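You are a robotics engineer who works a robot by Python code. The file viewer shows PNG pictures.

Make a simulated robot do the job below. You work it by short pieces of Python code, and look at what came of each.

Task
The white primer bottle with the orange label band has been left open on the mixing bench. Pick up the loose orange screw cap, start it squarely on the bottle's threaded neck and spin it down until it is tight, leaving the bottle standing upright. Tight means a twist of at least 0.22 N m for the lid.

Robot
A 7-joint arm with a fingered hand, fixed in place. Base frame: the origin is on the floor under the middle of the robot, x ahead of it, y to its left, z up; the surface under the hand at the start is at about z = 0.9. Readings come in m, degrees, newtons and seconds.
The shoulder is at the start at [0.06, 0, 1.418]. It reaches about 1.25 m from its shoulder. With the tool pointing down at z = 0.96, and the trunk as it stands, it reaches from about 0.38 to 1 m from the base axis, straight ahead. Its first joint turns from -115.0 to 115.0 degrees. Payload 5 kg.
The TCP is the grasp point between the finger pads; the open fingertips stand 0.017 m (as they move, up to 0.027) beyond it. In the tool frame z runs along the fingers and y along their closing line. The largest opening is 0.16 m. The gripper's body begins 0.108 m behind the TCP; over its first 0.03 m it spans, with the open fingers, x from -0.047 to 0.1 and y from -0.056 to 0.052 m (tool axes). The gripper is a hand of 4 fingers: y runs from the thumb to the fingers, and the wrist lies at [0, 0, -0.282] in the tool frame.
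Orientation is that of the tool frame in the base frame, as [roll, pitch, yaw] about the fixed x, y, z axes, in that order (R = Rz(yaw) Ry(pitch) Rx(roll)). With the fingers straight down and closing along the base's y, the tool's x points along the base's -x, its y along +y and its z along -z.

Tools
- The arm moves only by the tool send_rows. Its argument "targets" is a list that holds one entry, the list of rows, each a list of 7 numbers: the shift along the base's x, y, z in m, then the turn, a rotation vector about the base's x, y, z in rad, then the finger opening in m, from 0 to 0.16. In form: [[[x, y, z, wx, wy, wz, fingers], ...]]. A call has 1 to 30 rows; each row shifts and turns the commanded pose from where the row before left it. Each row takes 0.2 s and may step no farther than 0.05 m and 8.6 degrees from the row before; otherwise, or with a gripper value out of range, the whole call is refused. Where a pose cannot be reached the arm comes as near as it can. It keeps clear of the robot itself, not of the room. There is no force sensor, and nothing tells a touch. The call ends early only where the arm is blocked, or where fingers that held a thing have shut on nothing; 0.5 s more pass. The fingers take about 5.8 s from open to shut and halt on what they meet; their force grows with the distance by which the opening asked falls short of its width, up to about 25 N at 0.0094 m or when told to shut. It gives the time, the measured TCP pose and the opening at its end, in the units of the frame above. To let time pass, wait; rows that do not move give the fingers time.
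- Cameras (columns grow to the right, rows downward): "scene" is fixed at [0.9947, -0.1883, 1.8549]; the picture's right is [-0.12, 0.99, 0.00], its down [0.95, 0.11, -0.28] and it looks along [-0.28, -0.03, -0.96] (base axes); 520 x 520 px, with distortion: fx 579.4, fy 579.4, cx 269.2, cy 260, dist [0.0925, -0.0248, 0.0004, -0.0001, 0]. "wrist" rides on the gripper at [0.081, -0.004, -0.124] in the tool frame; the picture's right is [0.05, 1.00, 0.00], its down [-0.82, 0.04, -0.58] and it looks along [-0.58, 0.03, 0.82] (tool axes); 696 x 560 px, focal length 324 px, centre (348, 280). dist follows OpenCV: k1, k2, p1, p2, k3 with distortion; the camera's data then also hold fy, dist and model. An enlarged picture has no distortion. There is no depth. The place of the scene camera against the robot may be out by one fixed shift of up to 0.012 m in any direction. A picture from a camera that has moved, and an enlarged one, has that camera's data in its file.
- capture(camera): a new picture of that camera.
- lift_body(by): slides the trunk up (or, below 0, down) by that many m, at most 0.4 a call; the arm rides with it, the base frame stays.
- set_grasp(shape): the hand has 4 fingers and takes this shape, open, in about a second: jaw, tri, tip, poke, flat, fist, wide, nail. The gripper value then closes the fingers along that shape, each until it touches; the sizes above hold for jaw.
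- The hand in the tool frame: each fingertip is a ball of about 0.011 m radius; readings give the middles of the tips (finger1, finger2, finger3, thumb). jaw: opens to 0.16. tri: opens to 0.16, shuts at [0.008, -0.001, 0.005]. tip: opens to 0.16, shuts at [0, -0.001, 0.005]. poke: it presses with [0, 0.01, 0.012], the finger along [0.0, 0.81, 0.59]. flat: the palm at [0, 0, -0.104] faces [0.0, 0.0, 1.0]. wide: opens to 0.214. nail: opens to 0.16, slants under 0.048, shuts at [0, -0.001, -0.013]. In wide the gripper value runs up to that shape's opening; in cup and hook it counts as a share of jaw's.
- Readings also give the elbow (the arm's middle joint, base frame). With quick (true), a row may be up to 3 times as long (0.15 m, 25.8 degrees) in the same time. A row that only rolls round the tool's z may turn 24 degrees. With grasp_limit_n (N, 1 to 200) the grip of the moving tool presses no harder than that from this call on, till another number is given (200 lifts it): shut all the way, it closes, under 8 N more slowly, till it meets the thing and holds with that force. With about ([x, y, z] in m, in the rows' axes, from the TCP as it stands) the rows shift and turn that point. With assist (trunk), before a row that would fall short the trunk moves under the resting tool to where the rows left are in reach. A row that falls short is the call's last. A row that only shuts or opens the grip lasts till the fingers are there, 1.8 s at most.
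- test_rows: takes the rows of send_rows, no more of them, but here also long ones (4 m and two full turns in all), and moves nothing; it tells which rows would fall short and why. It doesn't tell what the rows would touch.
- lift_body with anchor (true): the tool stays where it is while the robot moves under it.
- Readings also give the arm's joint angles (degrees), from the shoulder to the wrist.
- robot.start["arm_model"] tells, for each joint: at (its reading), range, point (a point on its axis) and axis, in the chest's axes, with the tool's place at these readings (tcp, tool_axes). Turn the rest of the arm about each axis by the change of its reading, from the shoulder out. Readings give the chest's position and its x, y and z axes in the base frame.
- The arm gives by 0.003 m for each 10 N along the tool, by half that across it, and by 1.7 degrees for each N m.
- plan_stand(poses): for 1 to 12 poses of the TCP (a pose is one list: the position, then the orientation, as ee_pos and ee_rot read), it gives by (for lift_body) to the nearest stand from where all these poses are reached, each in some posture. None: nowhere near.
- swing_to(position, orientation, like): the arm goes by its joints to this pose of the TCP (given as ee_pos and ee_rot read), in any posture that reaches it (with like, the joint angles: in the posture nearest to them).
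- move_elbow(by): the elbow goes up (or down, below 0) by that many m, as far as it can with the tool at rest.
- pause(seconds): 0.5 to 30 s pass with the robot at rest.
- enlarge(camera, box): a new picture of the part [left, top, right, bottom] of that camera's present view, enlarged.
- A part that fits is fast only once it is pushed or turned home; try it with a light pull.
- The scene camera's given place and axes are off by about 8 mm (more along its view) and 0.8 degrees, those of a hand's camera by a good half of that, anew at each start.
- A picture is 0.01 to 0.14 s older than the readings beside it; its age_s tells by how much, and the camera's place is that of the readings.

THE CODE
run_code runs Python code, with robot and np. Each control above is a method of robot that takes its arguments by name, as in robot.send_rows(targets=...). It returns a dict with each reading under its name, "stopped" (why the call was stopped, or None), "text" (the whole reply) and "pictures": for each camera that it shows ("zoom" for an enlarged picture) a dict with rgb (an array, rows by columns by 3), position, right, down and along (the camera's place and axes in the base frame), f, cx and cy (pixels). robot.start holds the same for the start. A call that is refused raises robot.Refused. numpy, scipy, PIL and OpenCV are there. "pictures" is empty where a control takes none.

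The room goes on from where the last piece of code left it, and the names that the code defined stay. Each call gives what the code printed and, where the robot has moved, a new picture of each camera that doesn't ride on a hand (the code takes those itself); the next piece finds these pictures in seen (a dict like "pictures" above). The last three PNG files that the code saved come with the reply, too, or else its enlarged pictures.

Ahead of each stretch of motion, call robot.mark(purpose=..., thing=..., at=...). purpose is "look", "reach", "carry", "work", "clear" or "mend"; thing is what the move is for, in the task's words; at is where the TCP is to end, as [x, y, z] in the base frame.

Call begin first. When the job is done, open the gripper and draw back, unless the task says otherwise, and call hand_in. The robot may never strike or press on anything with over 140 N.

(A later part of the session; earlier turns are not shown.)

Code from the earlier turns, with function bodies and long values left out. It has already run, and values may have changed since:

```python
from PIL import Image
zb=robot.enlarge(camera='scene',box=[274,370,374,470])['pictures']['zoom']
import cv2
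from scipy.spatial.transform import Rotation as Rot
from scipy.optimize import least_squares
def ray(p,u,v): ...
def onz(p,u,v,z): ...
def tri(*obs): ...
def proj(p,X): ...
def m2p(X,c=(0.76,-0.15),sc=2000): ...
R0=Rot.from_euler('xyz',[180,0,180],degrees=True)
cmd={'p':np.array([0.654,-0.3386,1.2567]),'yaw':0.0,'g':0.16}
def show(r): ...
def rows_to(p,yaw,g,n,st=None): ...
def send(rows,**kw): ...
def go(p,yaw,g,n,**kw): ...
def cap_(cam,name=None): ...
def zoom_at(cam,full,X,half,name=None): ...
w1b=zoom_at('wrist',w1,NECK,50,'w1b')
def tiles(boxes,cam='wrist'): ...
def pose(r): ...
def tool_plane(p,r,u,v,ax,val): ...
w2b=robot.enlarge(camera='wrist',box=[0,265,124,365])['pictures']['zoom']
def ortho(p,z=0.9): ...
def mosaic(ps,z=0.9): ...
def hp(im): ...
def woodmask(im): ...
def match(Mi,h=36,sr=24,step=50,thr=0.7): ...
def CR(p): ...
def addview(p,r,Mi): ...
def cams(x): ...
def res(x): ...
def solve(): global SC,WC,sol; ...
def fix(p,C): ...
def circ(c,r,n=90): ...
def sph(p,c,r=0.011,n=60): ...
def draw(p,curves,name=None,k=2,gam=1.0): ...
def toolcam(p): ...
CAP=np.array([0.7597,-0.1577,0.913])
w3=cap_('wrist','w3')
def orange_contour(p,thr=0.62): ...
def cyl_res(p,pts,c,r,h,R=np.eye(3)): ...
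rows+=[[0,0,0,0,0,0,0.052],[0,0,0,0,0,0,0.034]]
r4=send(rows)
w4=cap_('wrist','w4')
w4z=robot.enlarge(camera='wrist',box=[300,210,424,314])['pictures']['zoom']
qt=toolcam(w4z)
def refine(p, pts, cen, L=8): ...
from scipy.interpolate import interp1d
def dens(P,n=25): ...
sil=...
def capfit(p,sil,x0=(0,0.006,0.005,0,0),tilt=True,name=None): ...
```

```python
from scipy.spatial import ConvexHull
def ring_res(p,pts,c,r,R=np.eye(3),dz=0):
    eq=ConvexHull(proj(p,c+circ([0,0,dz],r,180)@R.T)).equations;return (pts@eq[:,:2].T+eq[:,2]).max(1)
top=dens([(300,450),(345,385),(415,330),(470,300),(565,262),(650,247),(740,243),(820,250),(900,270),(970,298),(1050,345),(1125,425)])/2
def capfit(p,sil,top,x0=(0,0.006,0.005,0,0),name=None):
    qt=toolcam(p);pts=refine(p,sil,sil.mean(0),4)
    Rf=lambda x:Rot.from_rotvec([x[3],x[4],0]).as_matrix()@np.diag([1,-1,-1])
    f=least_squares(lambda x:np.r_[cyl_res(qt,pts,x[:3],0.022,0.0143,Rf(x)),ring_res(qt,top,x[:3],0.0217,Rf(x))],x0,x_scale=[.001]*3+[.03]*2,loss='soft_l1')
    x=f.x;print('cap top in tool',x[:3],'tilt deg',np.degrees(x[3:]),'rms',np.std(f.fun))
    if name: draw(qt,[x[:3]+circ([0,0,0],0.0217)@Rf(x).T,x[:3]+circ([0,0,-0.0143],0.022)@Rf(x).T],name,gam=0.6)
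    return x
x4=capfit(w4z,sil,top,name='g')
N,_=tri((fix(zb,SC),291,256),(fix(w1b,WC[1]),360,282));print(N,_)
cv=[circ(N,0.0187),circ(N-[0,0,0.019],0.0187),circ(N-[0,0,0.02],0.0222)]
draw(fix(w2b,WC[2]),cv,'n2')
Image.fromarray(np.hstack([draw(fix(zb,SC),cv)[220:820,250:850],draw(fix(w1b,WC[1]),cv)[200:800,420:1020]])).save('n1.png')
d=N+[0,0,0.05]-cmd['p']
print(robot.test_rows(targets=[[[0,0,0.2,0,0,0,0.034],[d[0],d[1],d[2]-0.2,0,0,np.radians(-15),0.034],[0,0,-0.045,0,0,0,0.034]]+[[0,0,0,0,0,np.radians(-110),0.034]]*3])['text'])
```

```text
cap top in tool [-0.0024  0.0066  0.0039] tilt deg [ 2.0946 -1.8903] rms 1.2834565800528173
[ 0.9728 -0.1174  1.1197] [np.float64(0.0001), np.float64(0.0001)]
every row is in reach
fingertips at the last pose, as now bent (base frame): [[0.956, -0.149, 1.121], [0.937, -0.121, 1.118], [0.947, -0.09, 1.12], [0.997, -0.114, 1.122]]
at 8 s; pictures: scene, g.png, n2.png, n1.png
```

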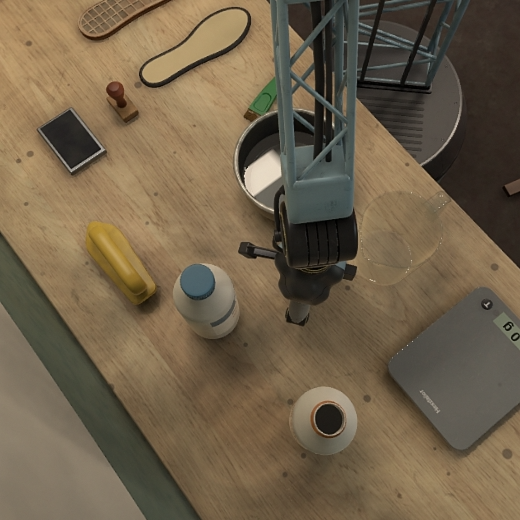

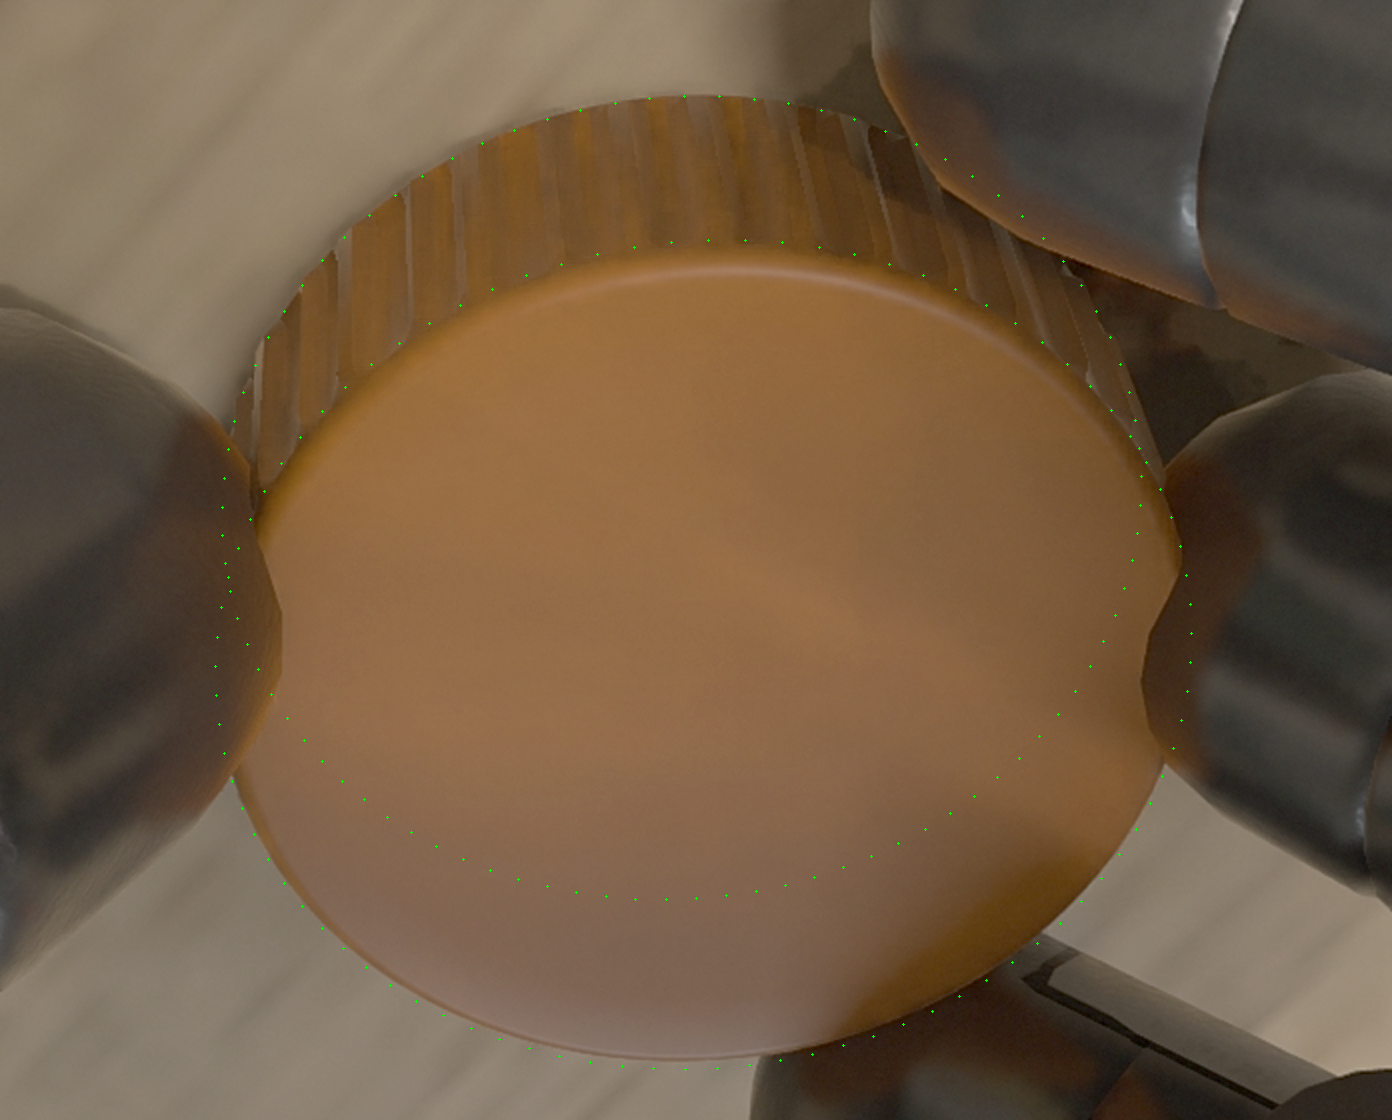

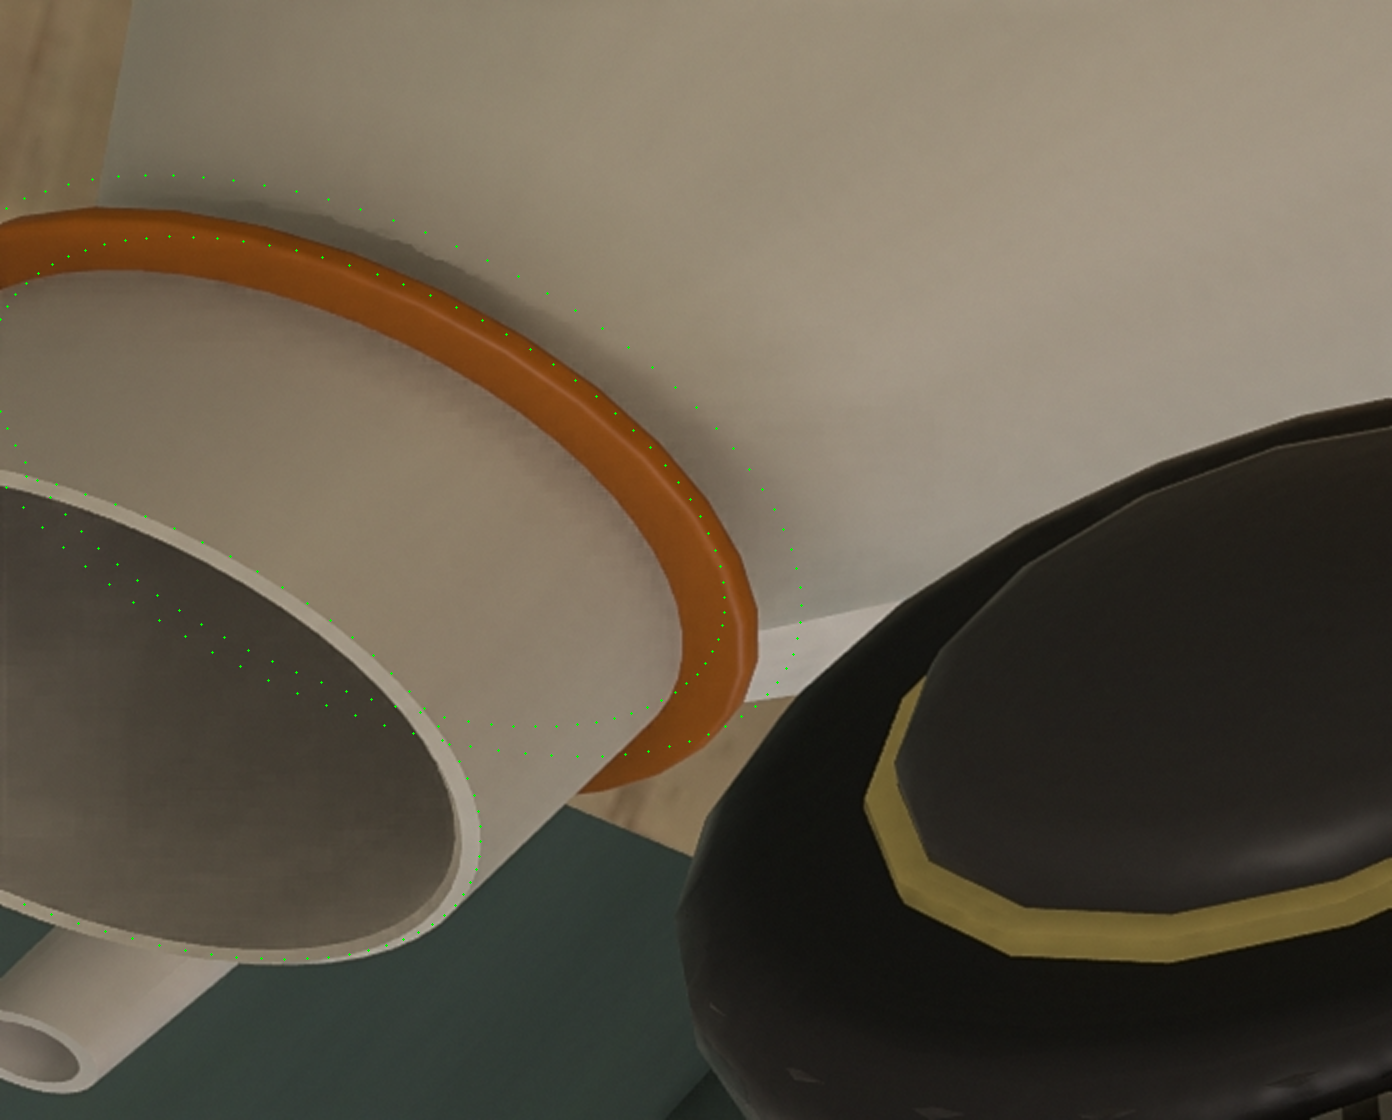

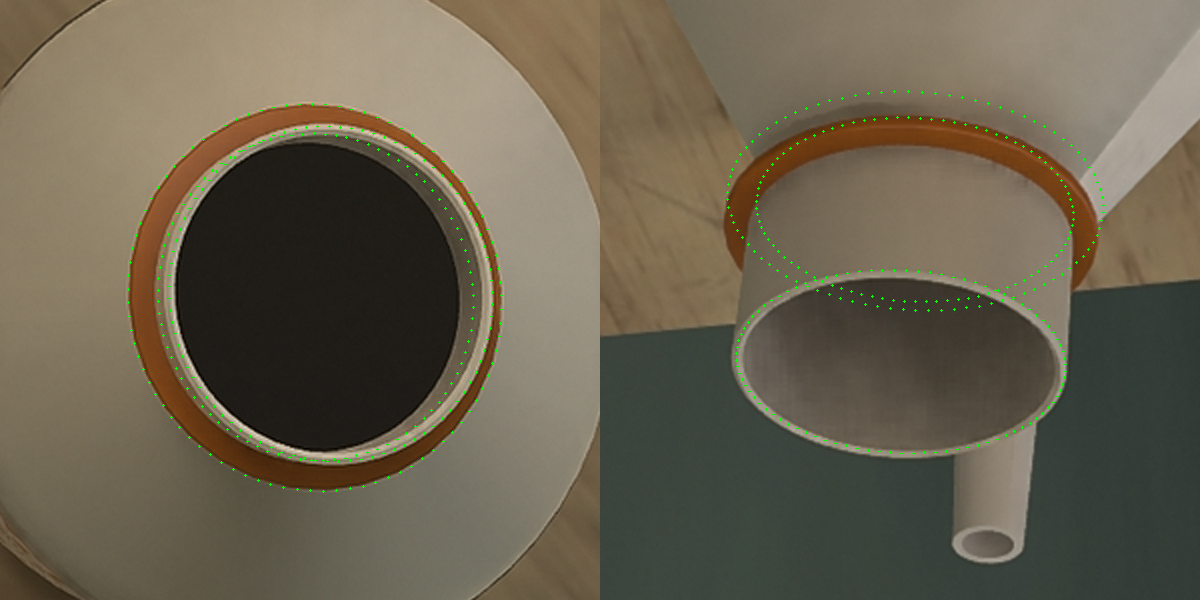

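```python
def Rt(yaw): return (Rot.from_euler('z',yaw,degrees=True)*R0).as_matrix()
off=np.array([-0.0024,0.0064,0.0182])
goal=N+[0,0,0.033]-Rt(66)@off;print(goal)
robot.mark(purpose='carry',thing='orange screw cap',at=[float(v) for v in goal-[0,0,0.04]])
P0=cmd['p'].copy()
pts=[P0+[0,0,h] for h in(0.008,0.025,0.052,0.085,0.12)]
A=pts[-1];B=np.array([A[0],A[1],1.18]);C=np.array([0.86,-0.14,1.205])
tt=np.linspace(0,1,400)[:,None];cur=(1-tt)**3*A+3*(1-tt)**2*tt*B+3*(1-tt)*tt**2*C+tt**3*goal
L=np.r_[0,np.cumsum(np.linalg.norm(np.diff(cur,axis=0),axis=1))]
st=np.cumsum([1]*8+[0.8,0.55,0.3]);st=st/st[-1]
pts+=list(interp1d(L/L[-1],cur,axis=0)(st));yaws=[82]*5+list(82-16*st)
rows=[];pp,py=P0,82
for p_,y_ in zip(pts,yaws):
    rows.append([*map(float,p_-pp),0,0,float(np.radians(y_-py)),0.034]);pp,py=p_,y_
r5=send(rows)
w5=cap_('wrist','w5');w5z=robot.enlarge(camera='wrist',box=[300,210,424,314])['pictures']['zoom']
w5n=robot.enlarge(camera='wrist',box=[275,175,449,315])['pictures']['zoom']
qt=toolcam(w5z);Rf=lambda x:Rot.from_rotvec([x[3],x[4],0]).as_matrix()@np.diag([1,-1,-1])
draw(qt,[x4[:3]+circ([0,0,0],0.0217)@Rf(x4).T,x4[:3]+circ([0,0,-0.0143],0.022)@Rf(x4).T],'g',gam=0.6)
def basecam(p):
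    R=CR(p);return fix(p,(p['position']+R@sol.x[6:9],R@Rot.from_rotvec(sol.x[9:12]).as_matrix()))
cv=[circ(N,0.019),circ(N-[0,0,0.016],0.019),circ(N-[0,0,0.017],0.0222)]
draw(basecam(w5n),cv,'n1',gam=0.7)
```

```text
[ 0.9777 -0.1222  1.1709]
{'stopped': None, 'clock': 12.2, 'ee_pos': [0.9759, -0.1208, 1.1691], 'ee_rot': [-179.8, -0.2, -113.8], 'finger_gap': 0.0359, 'fingertips': [[0.0299, 0.0267, 0.0061], [-0.0006, 0.032, 0.0071], [-0.0298, 0.0271, 0.006], [-0.0001, -0.0291, 0.0039]], 'joint angles': [16.4, 69.3, 26.2, 43.1, -26.0, 71.7, -154.0], 'elbow': [0.5263, -0.1176, 1.5587], 'chest position': [-0.0005, 0.0001, 1.419]}
cmd {'p': array([ 0.9777, -0.1222,  1.1709]), 'yaw': np.float64(66.0), 'g': np.float64(0.034)}
at 12 s; pictures: scene, w5.png, g.png, n1.png
```

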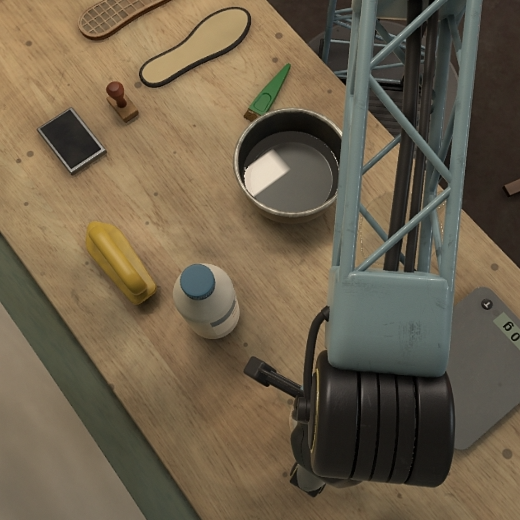

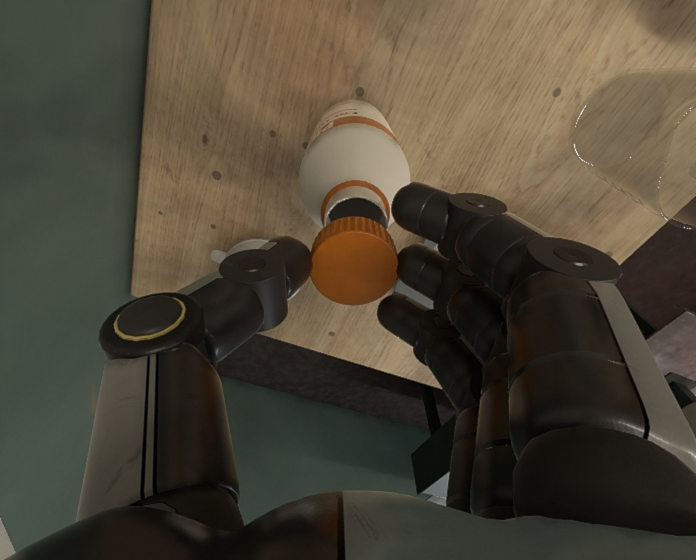

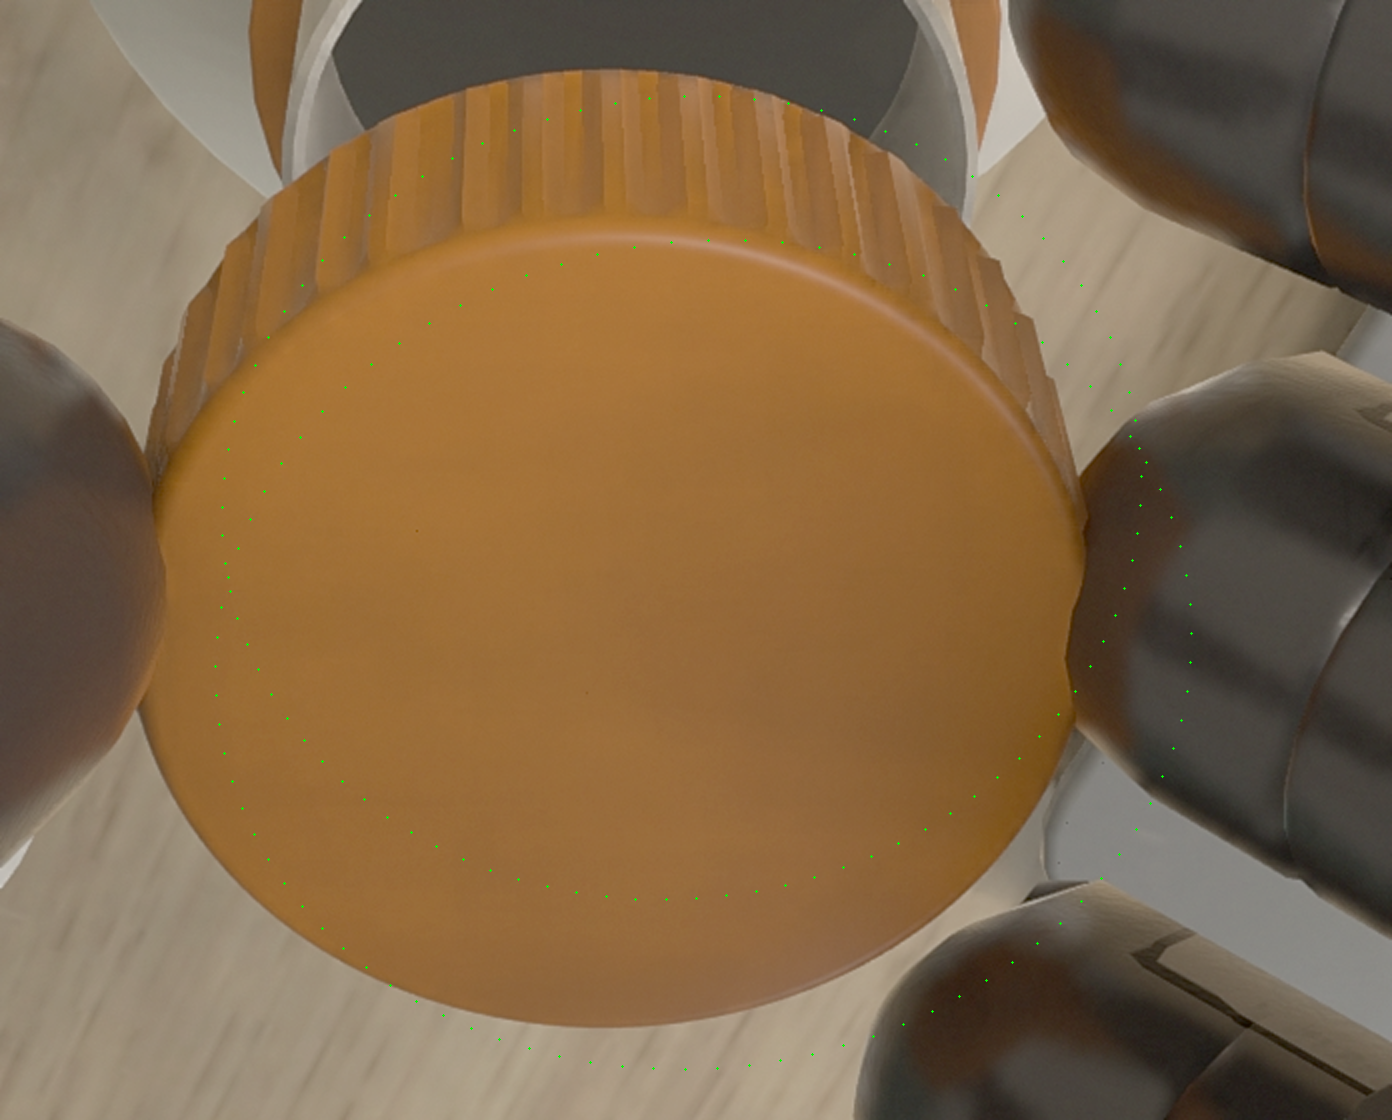

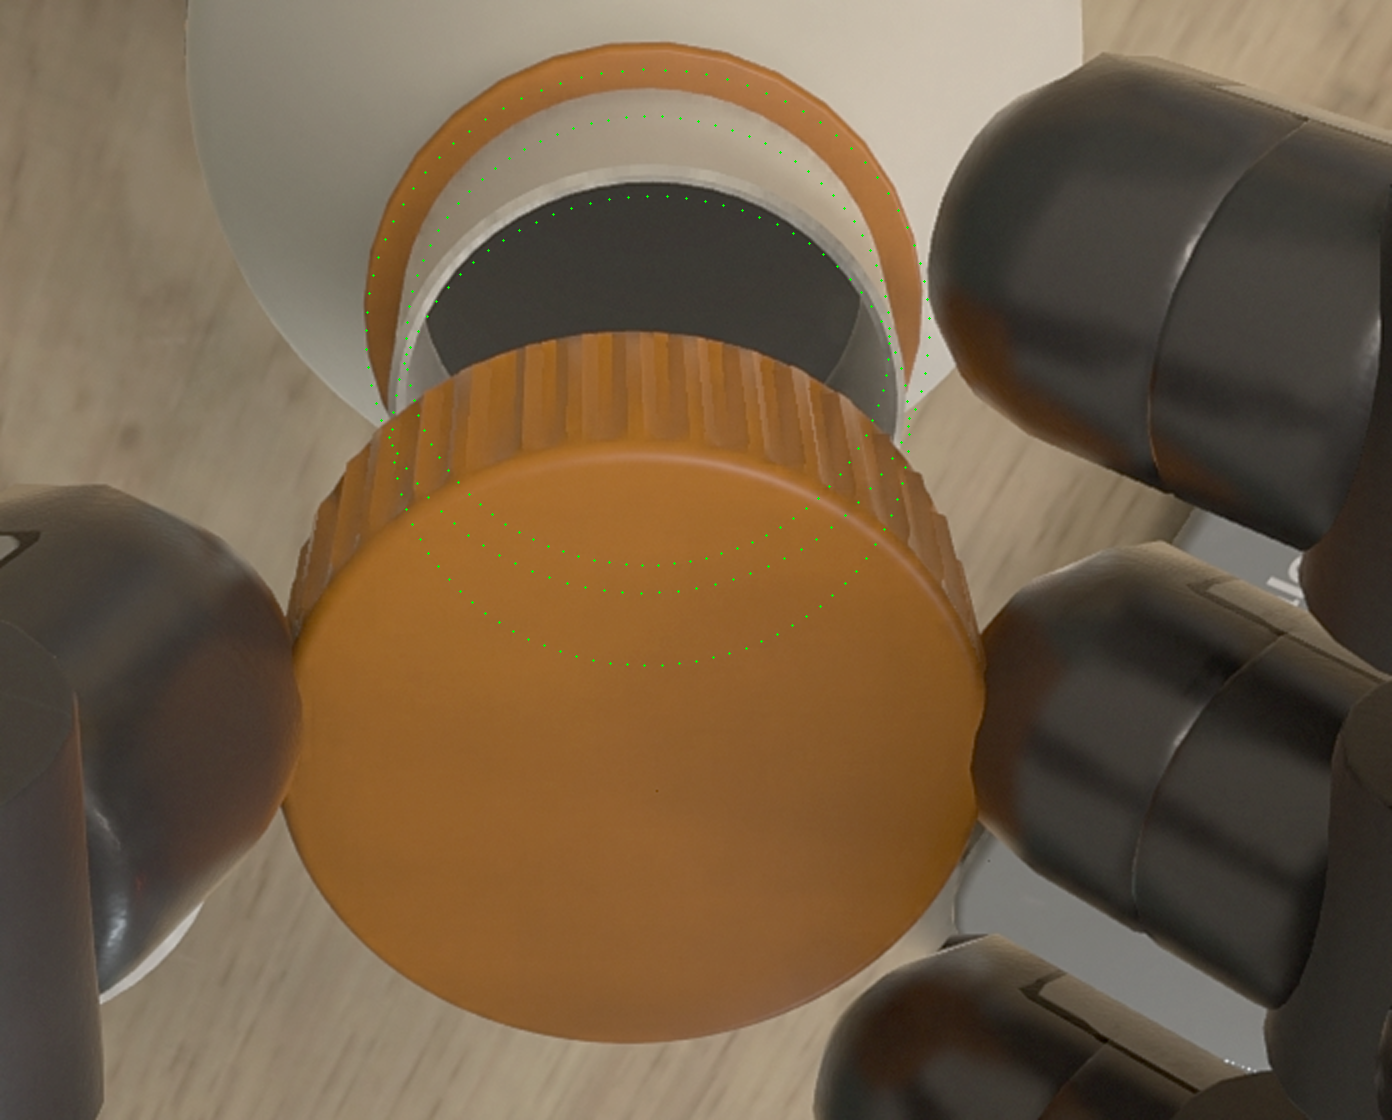

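```python
sil5=np.vstack([dens([(165,360),(228,245),(330,158),(400,116),(470,90),(545,74),(620,69),(700,78),(770,95),(840,122),(900,160),(1000,262)]),dens([(150,735),(200,832),(290,925),(400,988),(500,1017),(610,1027),(720,1016),(830,977),(940,908),(1010,832),(1060,750)]),[(1056,390),(1072,450),(152,420)]])/2
top5=dens([(210,402),(255,350),(318,297),(375,265),(465,233),(550,216),(630,212),(700,218),(785,238),(860,268),(930,312),(985,365),(1035,430)])/2
x5=capfit(w5z,sil5,top5,name='g')
rim=dens([(390,400),(398,350),(425,293),(470,238),(530,195),(590,171),(650,164),(710,171),(770,195),(830,240),(878,305),(900,365),(905,420)])/2
ringo=dens([(372,370),(365,310),(372,250),(412,163),(480,97),(560,56),(645,42),(730,54),(810,95),(877,163),(915,245),(922,305),(912,365)])/2
ringi=dens([(402,290),(420,225),(465,160),(520,118),(585,94),(645,88),(710,96),(770,122),(825,165),(865,222),(885,285)])/2
qt=toolcam(w5n)
ro=refine(w5n,ringo,np.array([322,160.]),3)
f=least_squares(lambda x:np.r_[ring_res(qt,rim,x[:3],0.019),ring_res(qt,ringi,x[:3],0.019,dz=x[3]),ring_res(qt,ro,x[:3],x[4],dz=x[3]+0.001)],[0,0,0.05,0.016,0.0222],x_scale=0.001)
print('neck in tool',f.x,np.std(f.fun));n5=f.x
t,R=pose(r5);print('neck base',t+R@n5[:3])
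draw(qt,[circ(n5[:3],0.019),circ(n5[:3]+[0,0,n5[3]],0.019),circ(n5[:3]+[0,0,n5[3]+0.001],n5[4])],'n1',gam=0.7)
t5=tiles([[130,0,380,200],[350,0,600,200],[120,100,370,300]])
addview(w5,r5,mosaic([w5]+t5));solve()
uv=proj(qt,n5[:3])[0]
N5,e=tri((fix(zb,SC),291,256),(fix(w1b,WC[1]),360,282),(fix(w5n,WC[4]),*uv));print(N5,e)
qt=toolcam(w5n);print('in tool',qt['position']+CR(qt)@(WC[4][1].T@(N5-WC[4][0])))
```

```text
cap top in tool [-0.0024  0.0024  0.0061] tilt deg [ 0.0257 -1.2635] rms 1.1207521915979877
neck in tool [-0.0004  0.0038  0.05    0.0165  0.022 ] 0.9199749254425468
neck base [ 0.9726 -0.1192  1.1191]
74 matches [-0.0005 -0.0023  0.    ]
x [-0.0006  0.0019 -0.0089  0.0025 -0.0054 -0.0022 -0.0002 -0.002  -0.0028  0.0003 -0.0023 -0.0006 -0.0029]
sd [0.0013 0.0014 0.003  0.001  0.0011 0.0027 0.0007 0.0017 0.0023 0.0008 0.0018 0.0024 0.0029]
[[-0.0006 -0.0002  0.0001  0.0005 -0.0003 -0.001 ]
 [ 0.0006  0.0006 -0.001  -0.0001 -0.      0.0005]
 [ 0.0005 -0.0004 -0.0003  0.0009 -0.0007 -0.0013]
 [-0.0006 -0.0002  0.0001 -0.0002 -0.0002  0.0005]
 [ 0.0001  0.0003  0.0012 -0.0012  0.0012  0.0014]]
rms 0.3221384640640835
[ 0.9724 -0.1189  1.1197] [np.float64(0.0001), np.float64(0.0002), np.float64(0.0001)]
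in tool [0.0004 0.0037 0.0493]
at 12 s; pictures: g.png, n1.png
```

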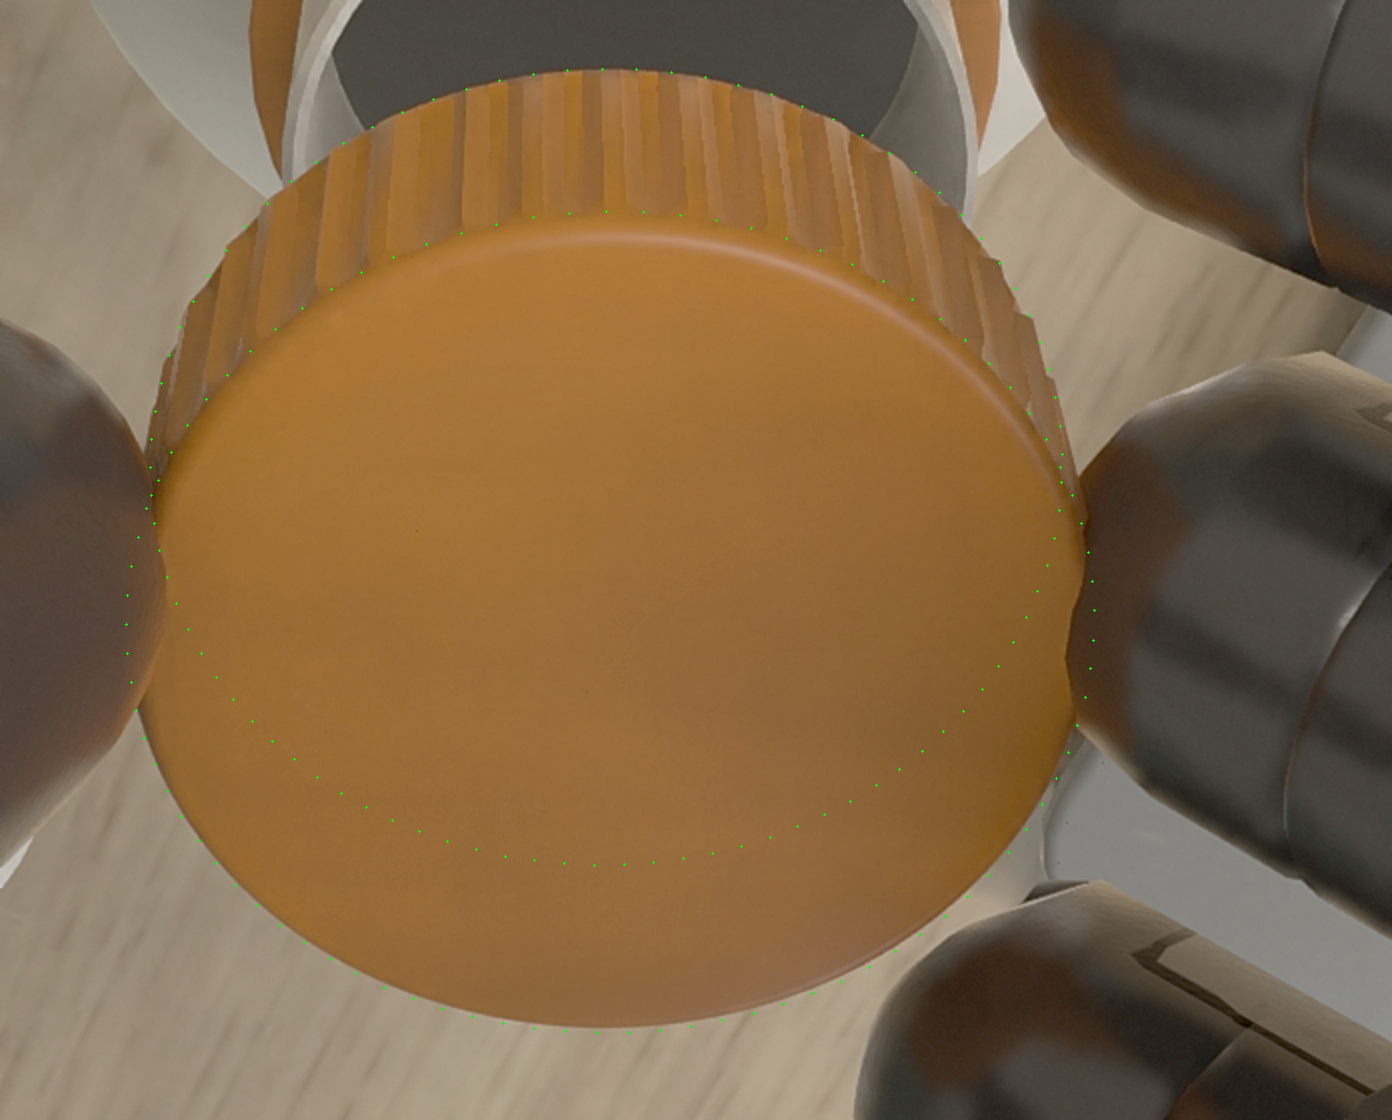

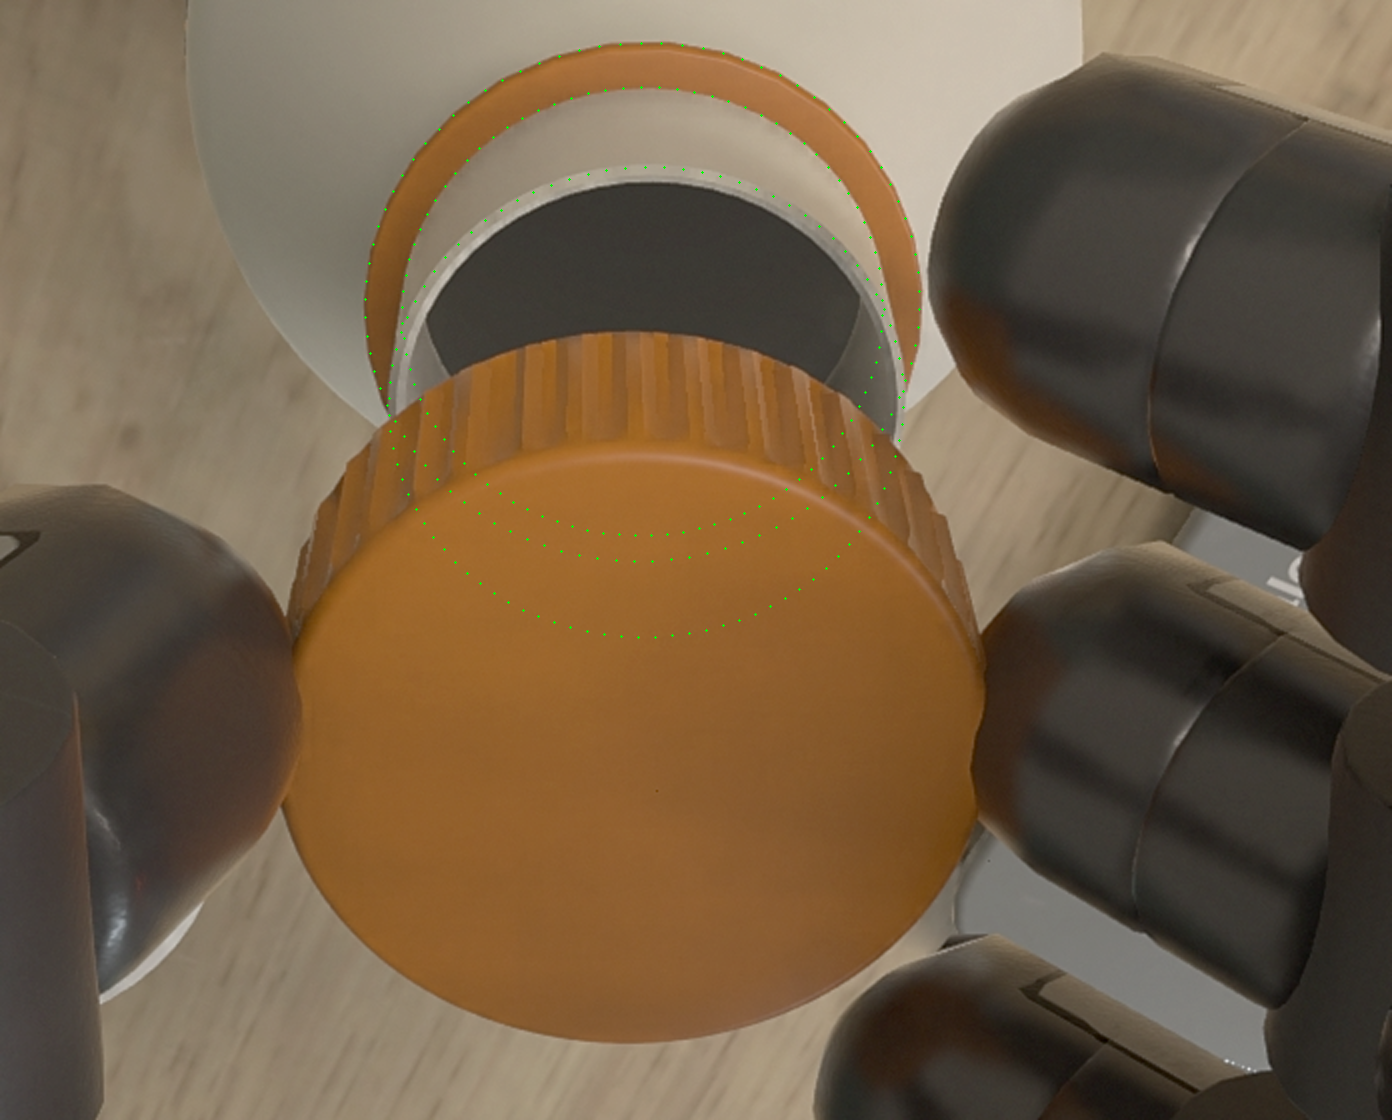

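```python
d=np.array([-0.0032,-0.001,-0.0265])
rows=[[*map(float,d*k),0,0,0,0.034] for k in(0.35,0.35,0.2,0.1)]+[[0,0,0,0,0,0,0.034]]
r6=send(rows)
BOXZ=[300,210,424,314];BOXN=[275,175,449,315]
def look():
    return cap_('wrist','w'),robot.enlarge(camera='wrist',box=BOXZ)['pictures']['zoom'],robot.enlarge(camera='wrist',box=BOXN)['pictures']['zoom']
def capcurves(x): return [x[:3]+circ([0,0,0],0.0217)@Rf(x).T,x[:3]+circ([0,0,-0.0143],0.022)@Rf(x).T]
w6,w6z,w6n=look()
x5=capfit(w5z,sil5,top5)
draw(toolcam(w6z),capcurves(x5),'g',gam=0.6)
N=N5;cv=[circ(N,0.019),circ(N-[0,0,0.0165],0.019),circ(N-[0,0,0.0175],0.022)]
draw(basecam(w6n),cv,'n1',gam=0.7)
```

```text
{'stopped': None, 'clock': 13.5, 'ee_pos': [0.9731, -0.1235, 1.1444], 'ee_rot': [-179.8, -0.3, -113.8], 'finger_gap': 0.0358, 'fingertips': [[0.0299, 0.0267, 0.0061], [-0.0006, 0.032, 0.0071], [-0.0298, 0.0271, 0.006], [-0.0001, -0.0291, 0.0039]], 'joint angles': [16.8, 70.2, 25.9, 44.5, -26.3, 69.4, -153.8], 'elbow': [0.5272, -0.1234, 1.5509], 'chest position': [-0.0004, 0.0002, 1.419]}
cmd {'p': array([ 0.9745, -0.1232,  1.1444]), 'yaw': np.float64(66.0), 'g': np.float64(0.034)}
cap top in tool [-0.002   0.0024  0.006 ] tilt deg [-0.0134 -1.2708] rms 1.120207786433761
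at 13 s; pictures: scene, w.png, g.png, n1.png
```

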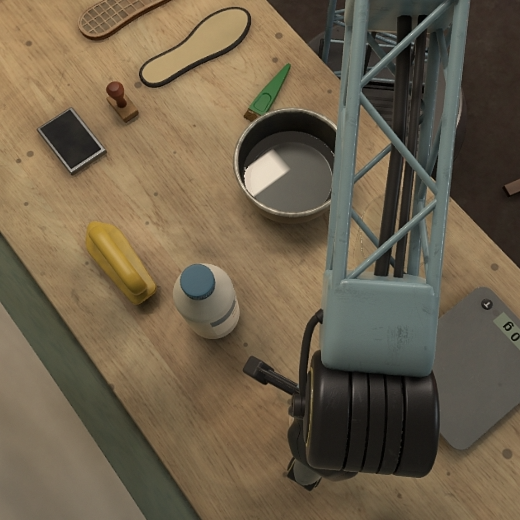

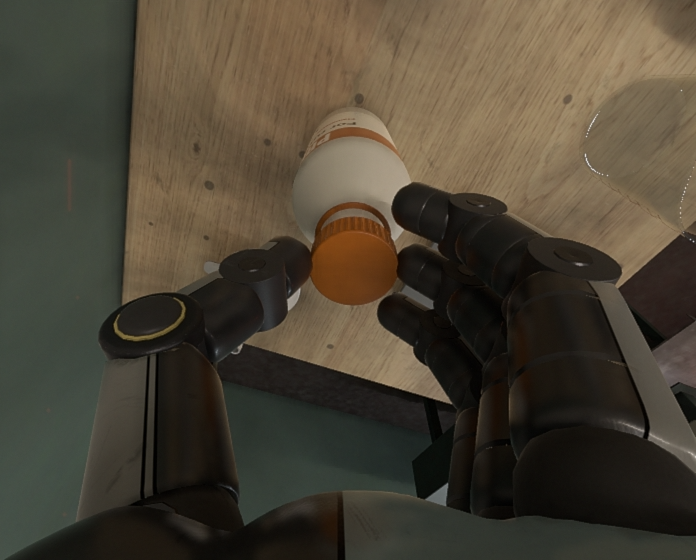

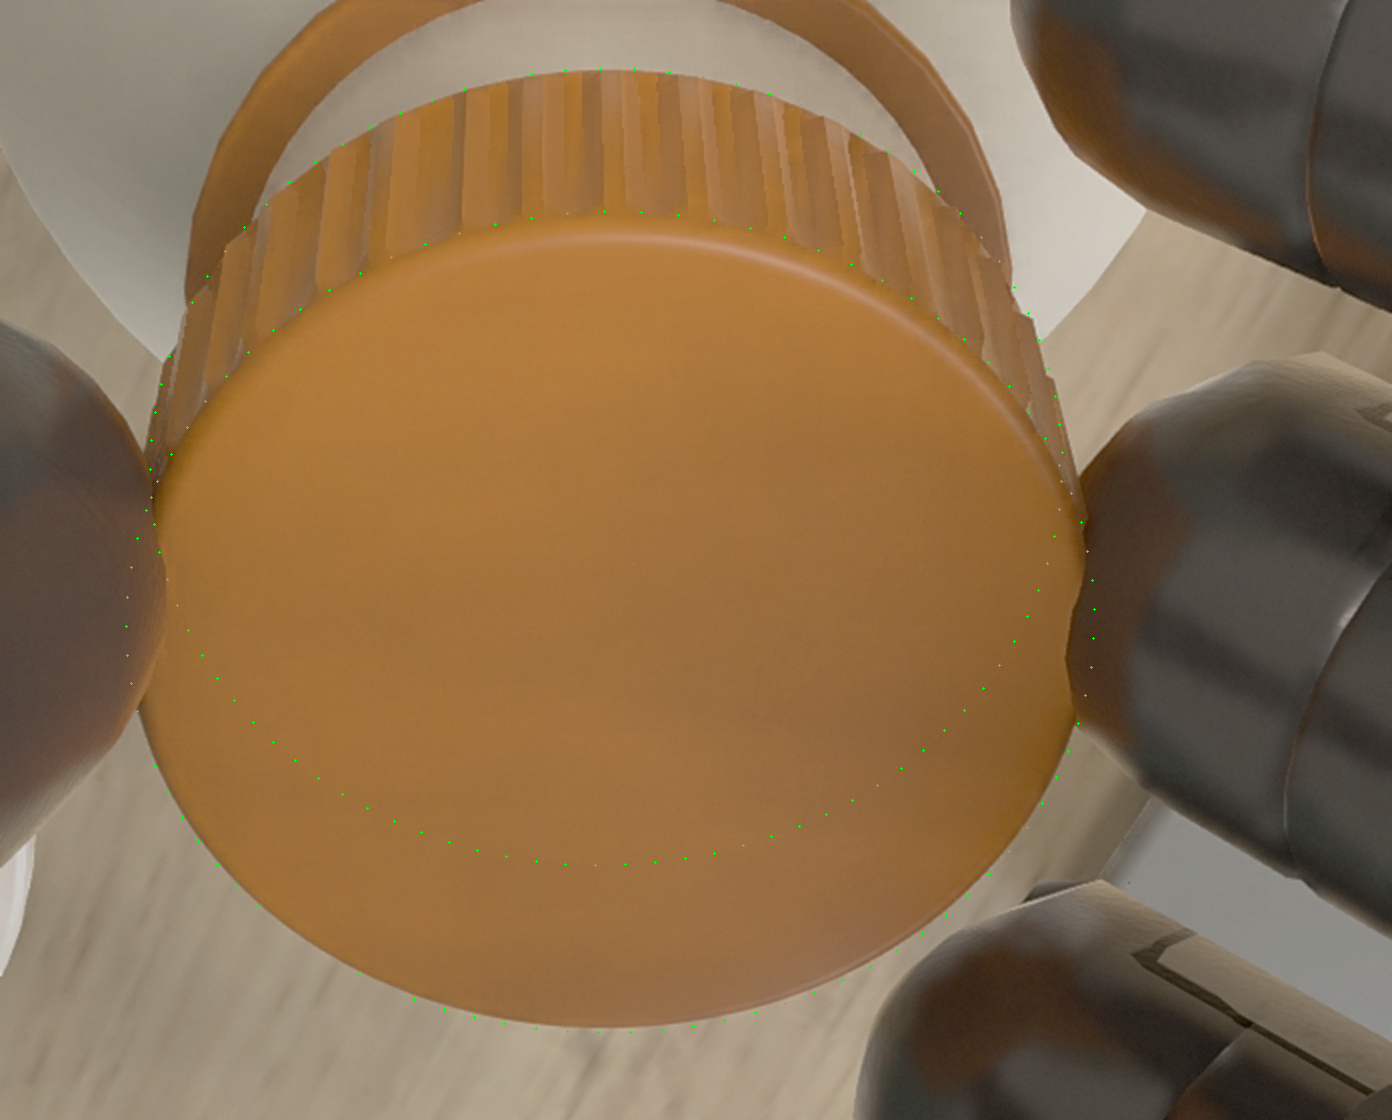

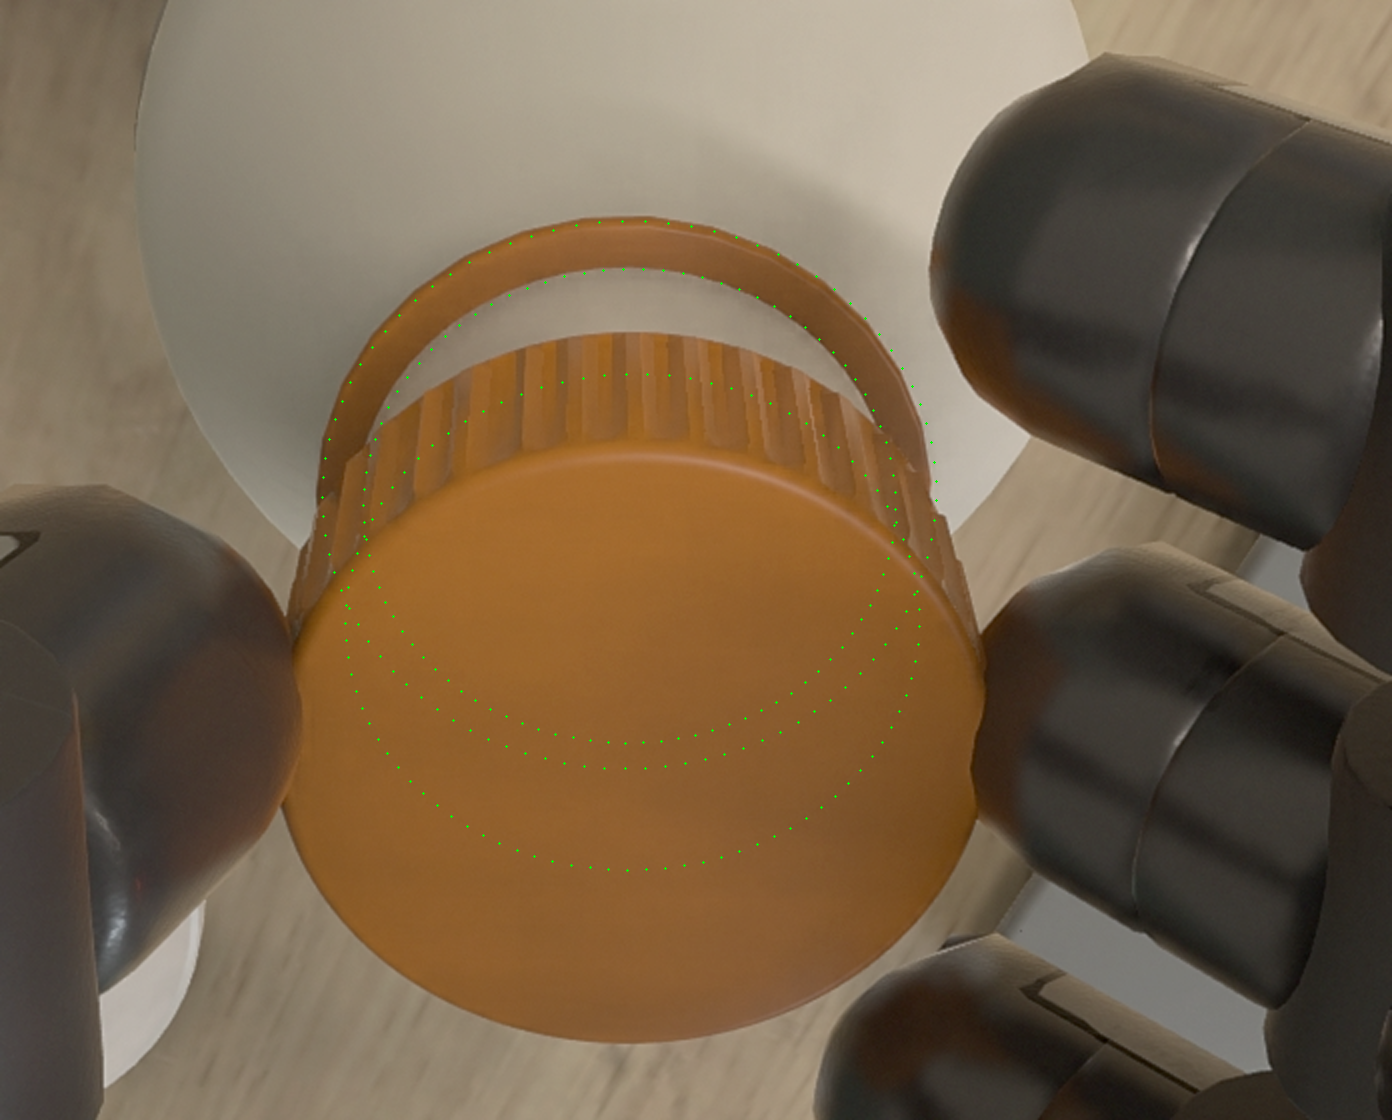

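```python
def ringfit(p,x0,z=None,amax=75,L=8):
    qt=toolcam(p);x=np.array(x0,float)
    for LL in (L,3):
        a=np.radians(np.linspace(-amax,amax,60));P=x+0.022*np.c_[np.cos(a),np.sin(a),0*a]
        pts=refine(p,proj(qt,P),proj(qt,x)[0],LL)
        f=least_squares(lambda y:np.r_[ring_res(qt,pts,y,0.022),0 if z is None else (y[2]-z)*1e5],x,x_scale=0.001,loss='soft_l1',f_scale=0.5);x=f.x
    return x,round(float(np.std(f.fun)),2)
def to_tool(p,X):
    q=basecam(p);qt=toolcam(p);return qt['position']+CR(qt)@(CR(q).T@(X-q['position']))
for p,rr in((w5n,r5),(w6n,r6)):
    x0=to_tool(p,N-[0,0,0.0175]);t,R=pose(rr)
    print(x0,R.T@(N-[0,0,0.0175]-t),ringfit(p,x0),ringfit(p,x0,z=x0[2]))
```

```text
[-0.0002  0.004   0.0655] [-0.0006  0.0042  0.0669] (array([-0.0001,  0.0039,  0.0678]), 0.21) (array([0.0006, 0.0038, 0.0655]), 0.51)
[-0.0033  0.0027  0.0409] [-0.0041  0.0026  0.0422] (array([-0.0038,  0.0023,  0.0426]), 0.24) (array([-0.0032,  0.0022,  0.0409]), 0.5)
at 13 s; pictures: none, as the robot has not moved
```

```python
rows=[[0.0004,0.001,-0.002,0,0,0,0.034]]+[[0,0,-0.0027,0,0,0,0.034]]*4+[[0,0,0,0,0,0,0.034]]
r7=send(rows)
w7,w7z,w7n=look()
draw(toolcam(w7z),capcurves(x5),'g',gam=0.6)
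draw(basecam(w7n),cv,'n1',gam=0.7)
x0=to_tool(w7n,N-[0,0,0.0175]);print(x0,ringfit(w7n,x0,amax=65))
```

```text
{'stopped': None, 'clock': 14.8, 'ee_pos': [0.9748, -0.1224, 1.1326], 'ee_rot': [-180.0, -0.2, -113.9], 'finger_gap': 0.0361, 'fingertips': [[0.0299, 0.0267, 0.0061], [-0.0006, 0.032, 0.0071], [-0.0298, 0.0271, 0.006], [-0.0001, -0.0291, 0.0039]], 'joint angles': [16.5, 71.1, 25.7, 44.1, -26.4, 68.9, -153.7], 'elbow': [0.5287, -0.1202, 1.5457], 'chest position': [-0.0008, 0.0002, 1.419]}
cmd {'p': array([ 0.9749, -0.1222,  1.1316]), 'yaw': np.float64(66.0), 'g': np.float64(0.034)}
[-0.0034  0.0045  0.0296] (array([-0.0113,  0.0051,  0.0493]), 1.77)
at 15 s; pictures: scene, w.png, g.png, n1.png
```

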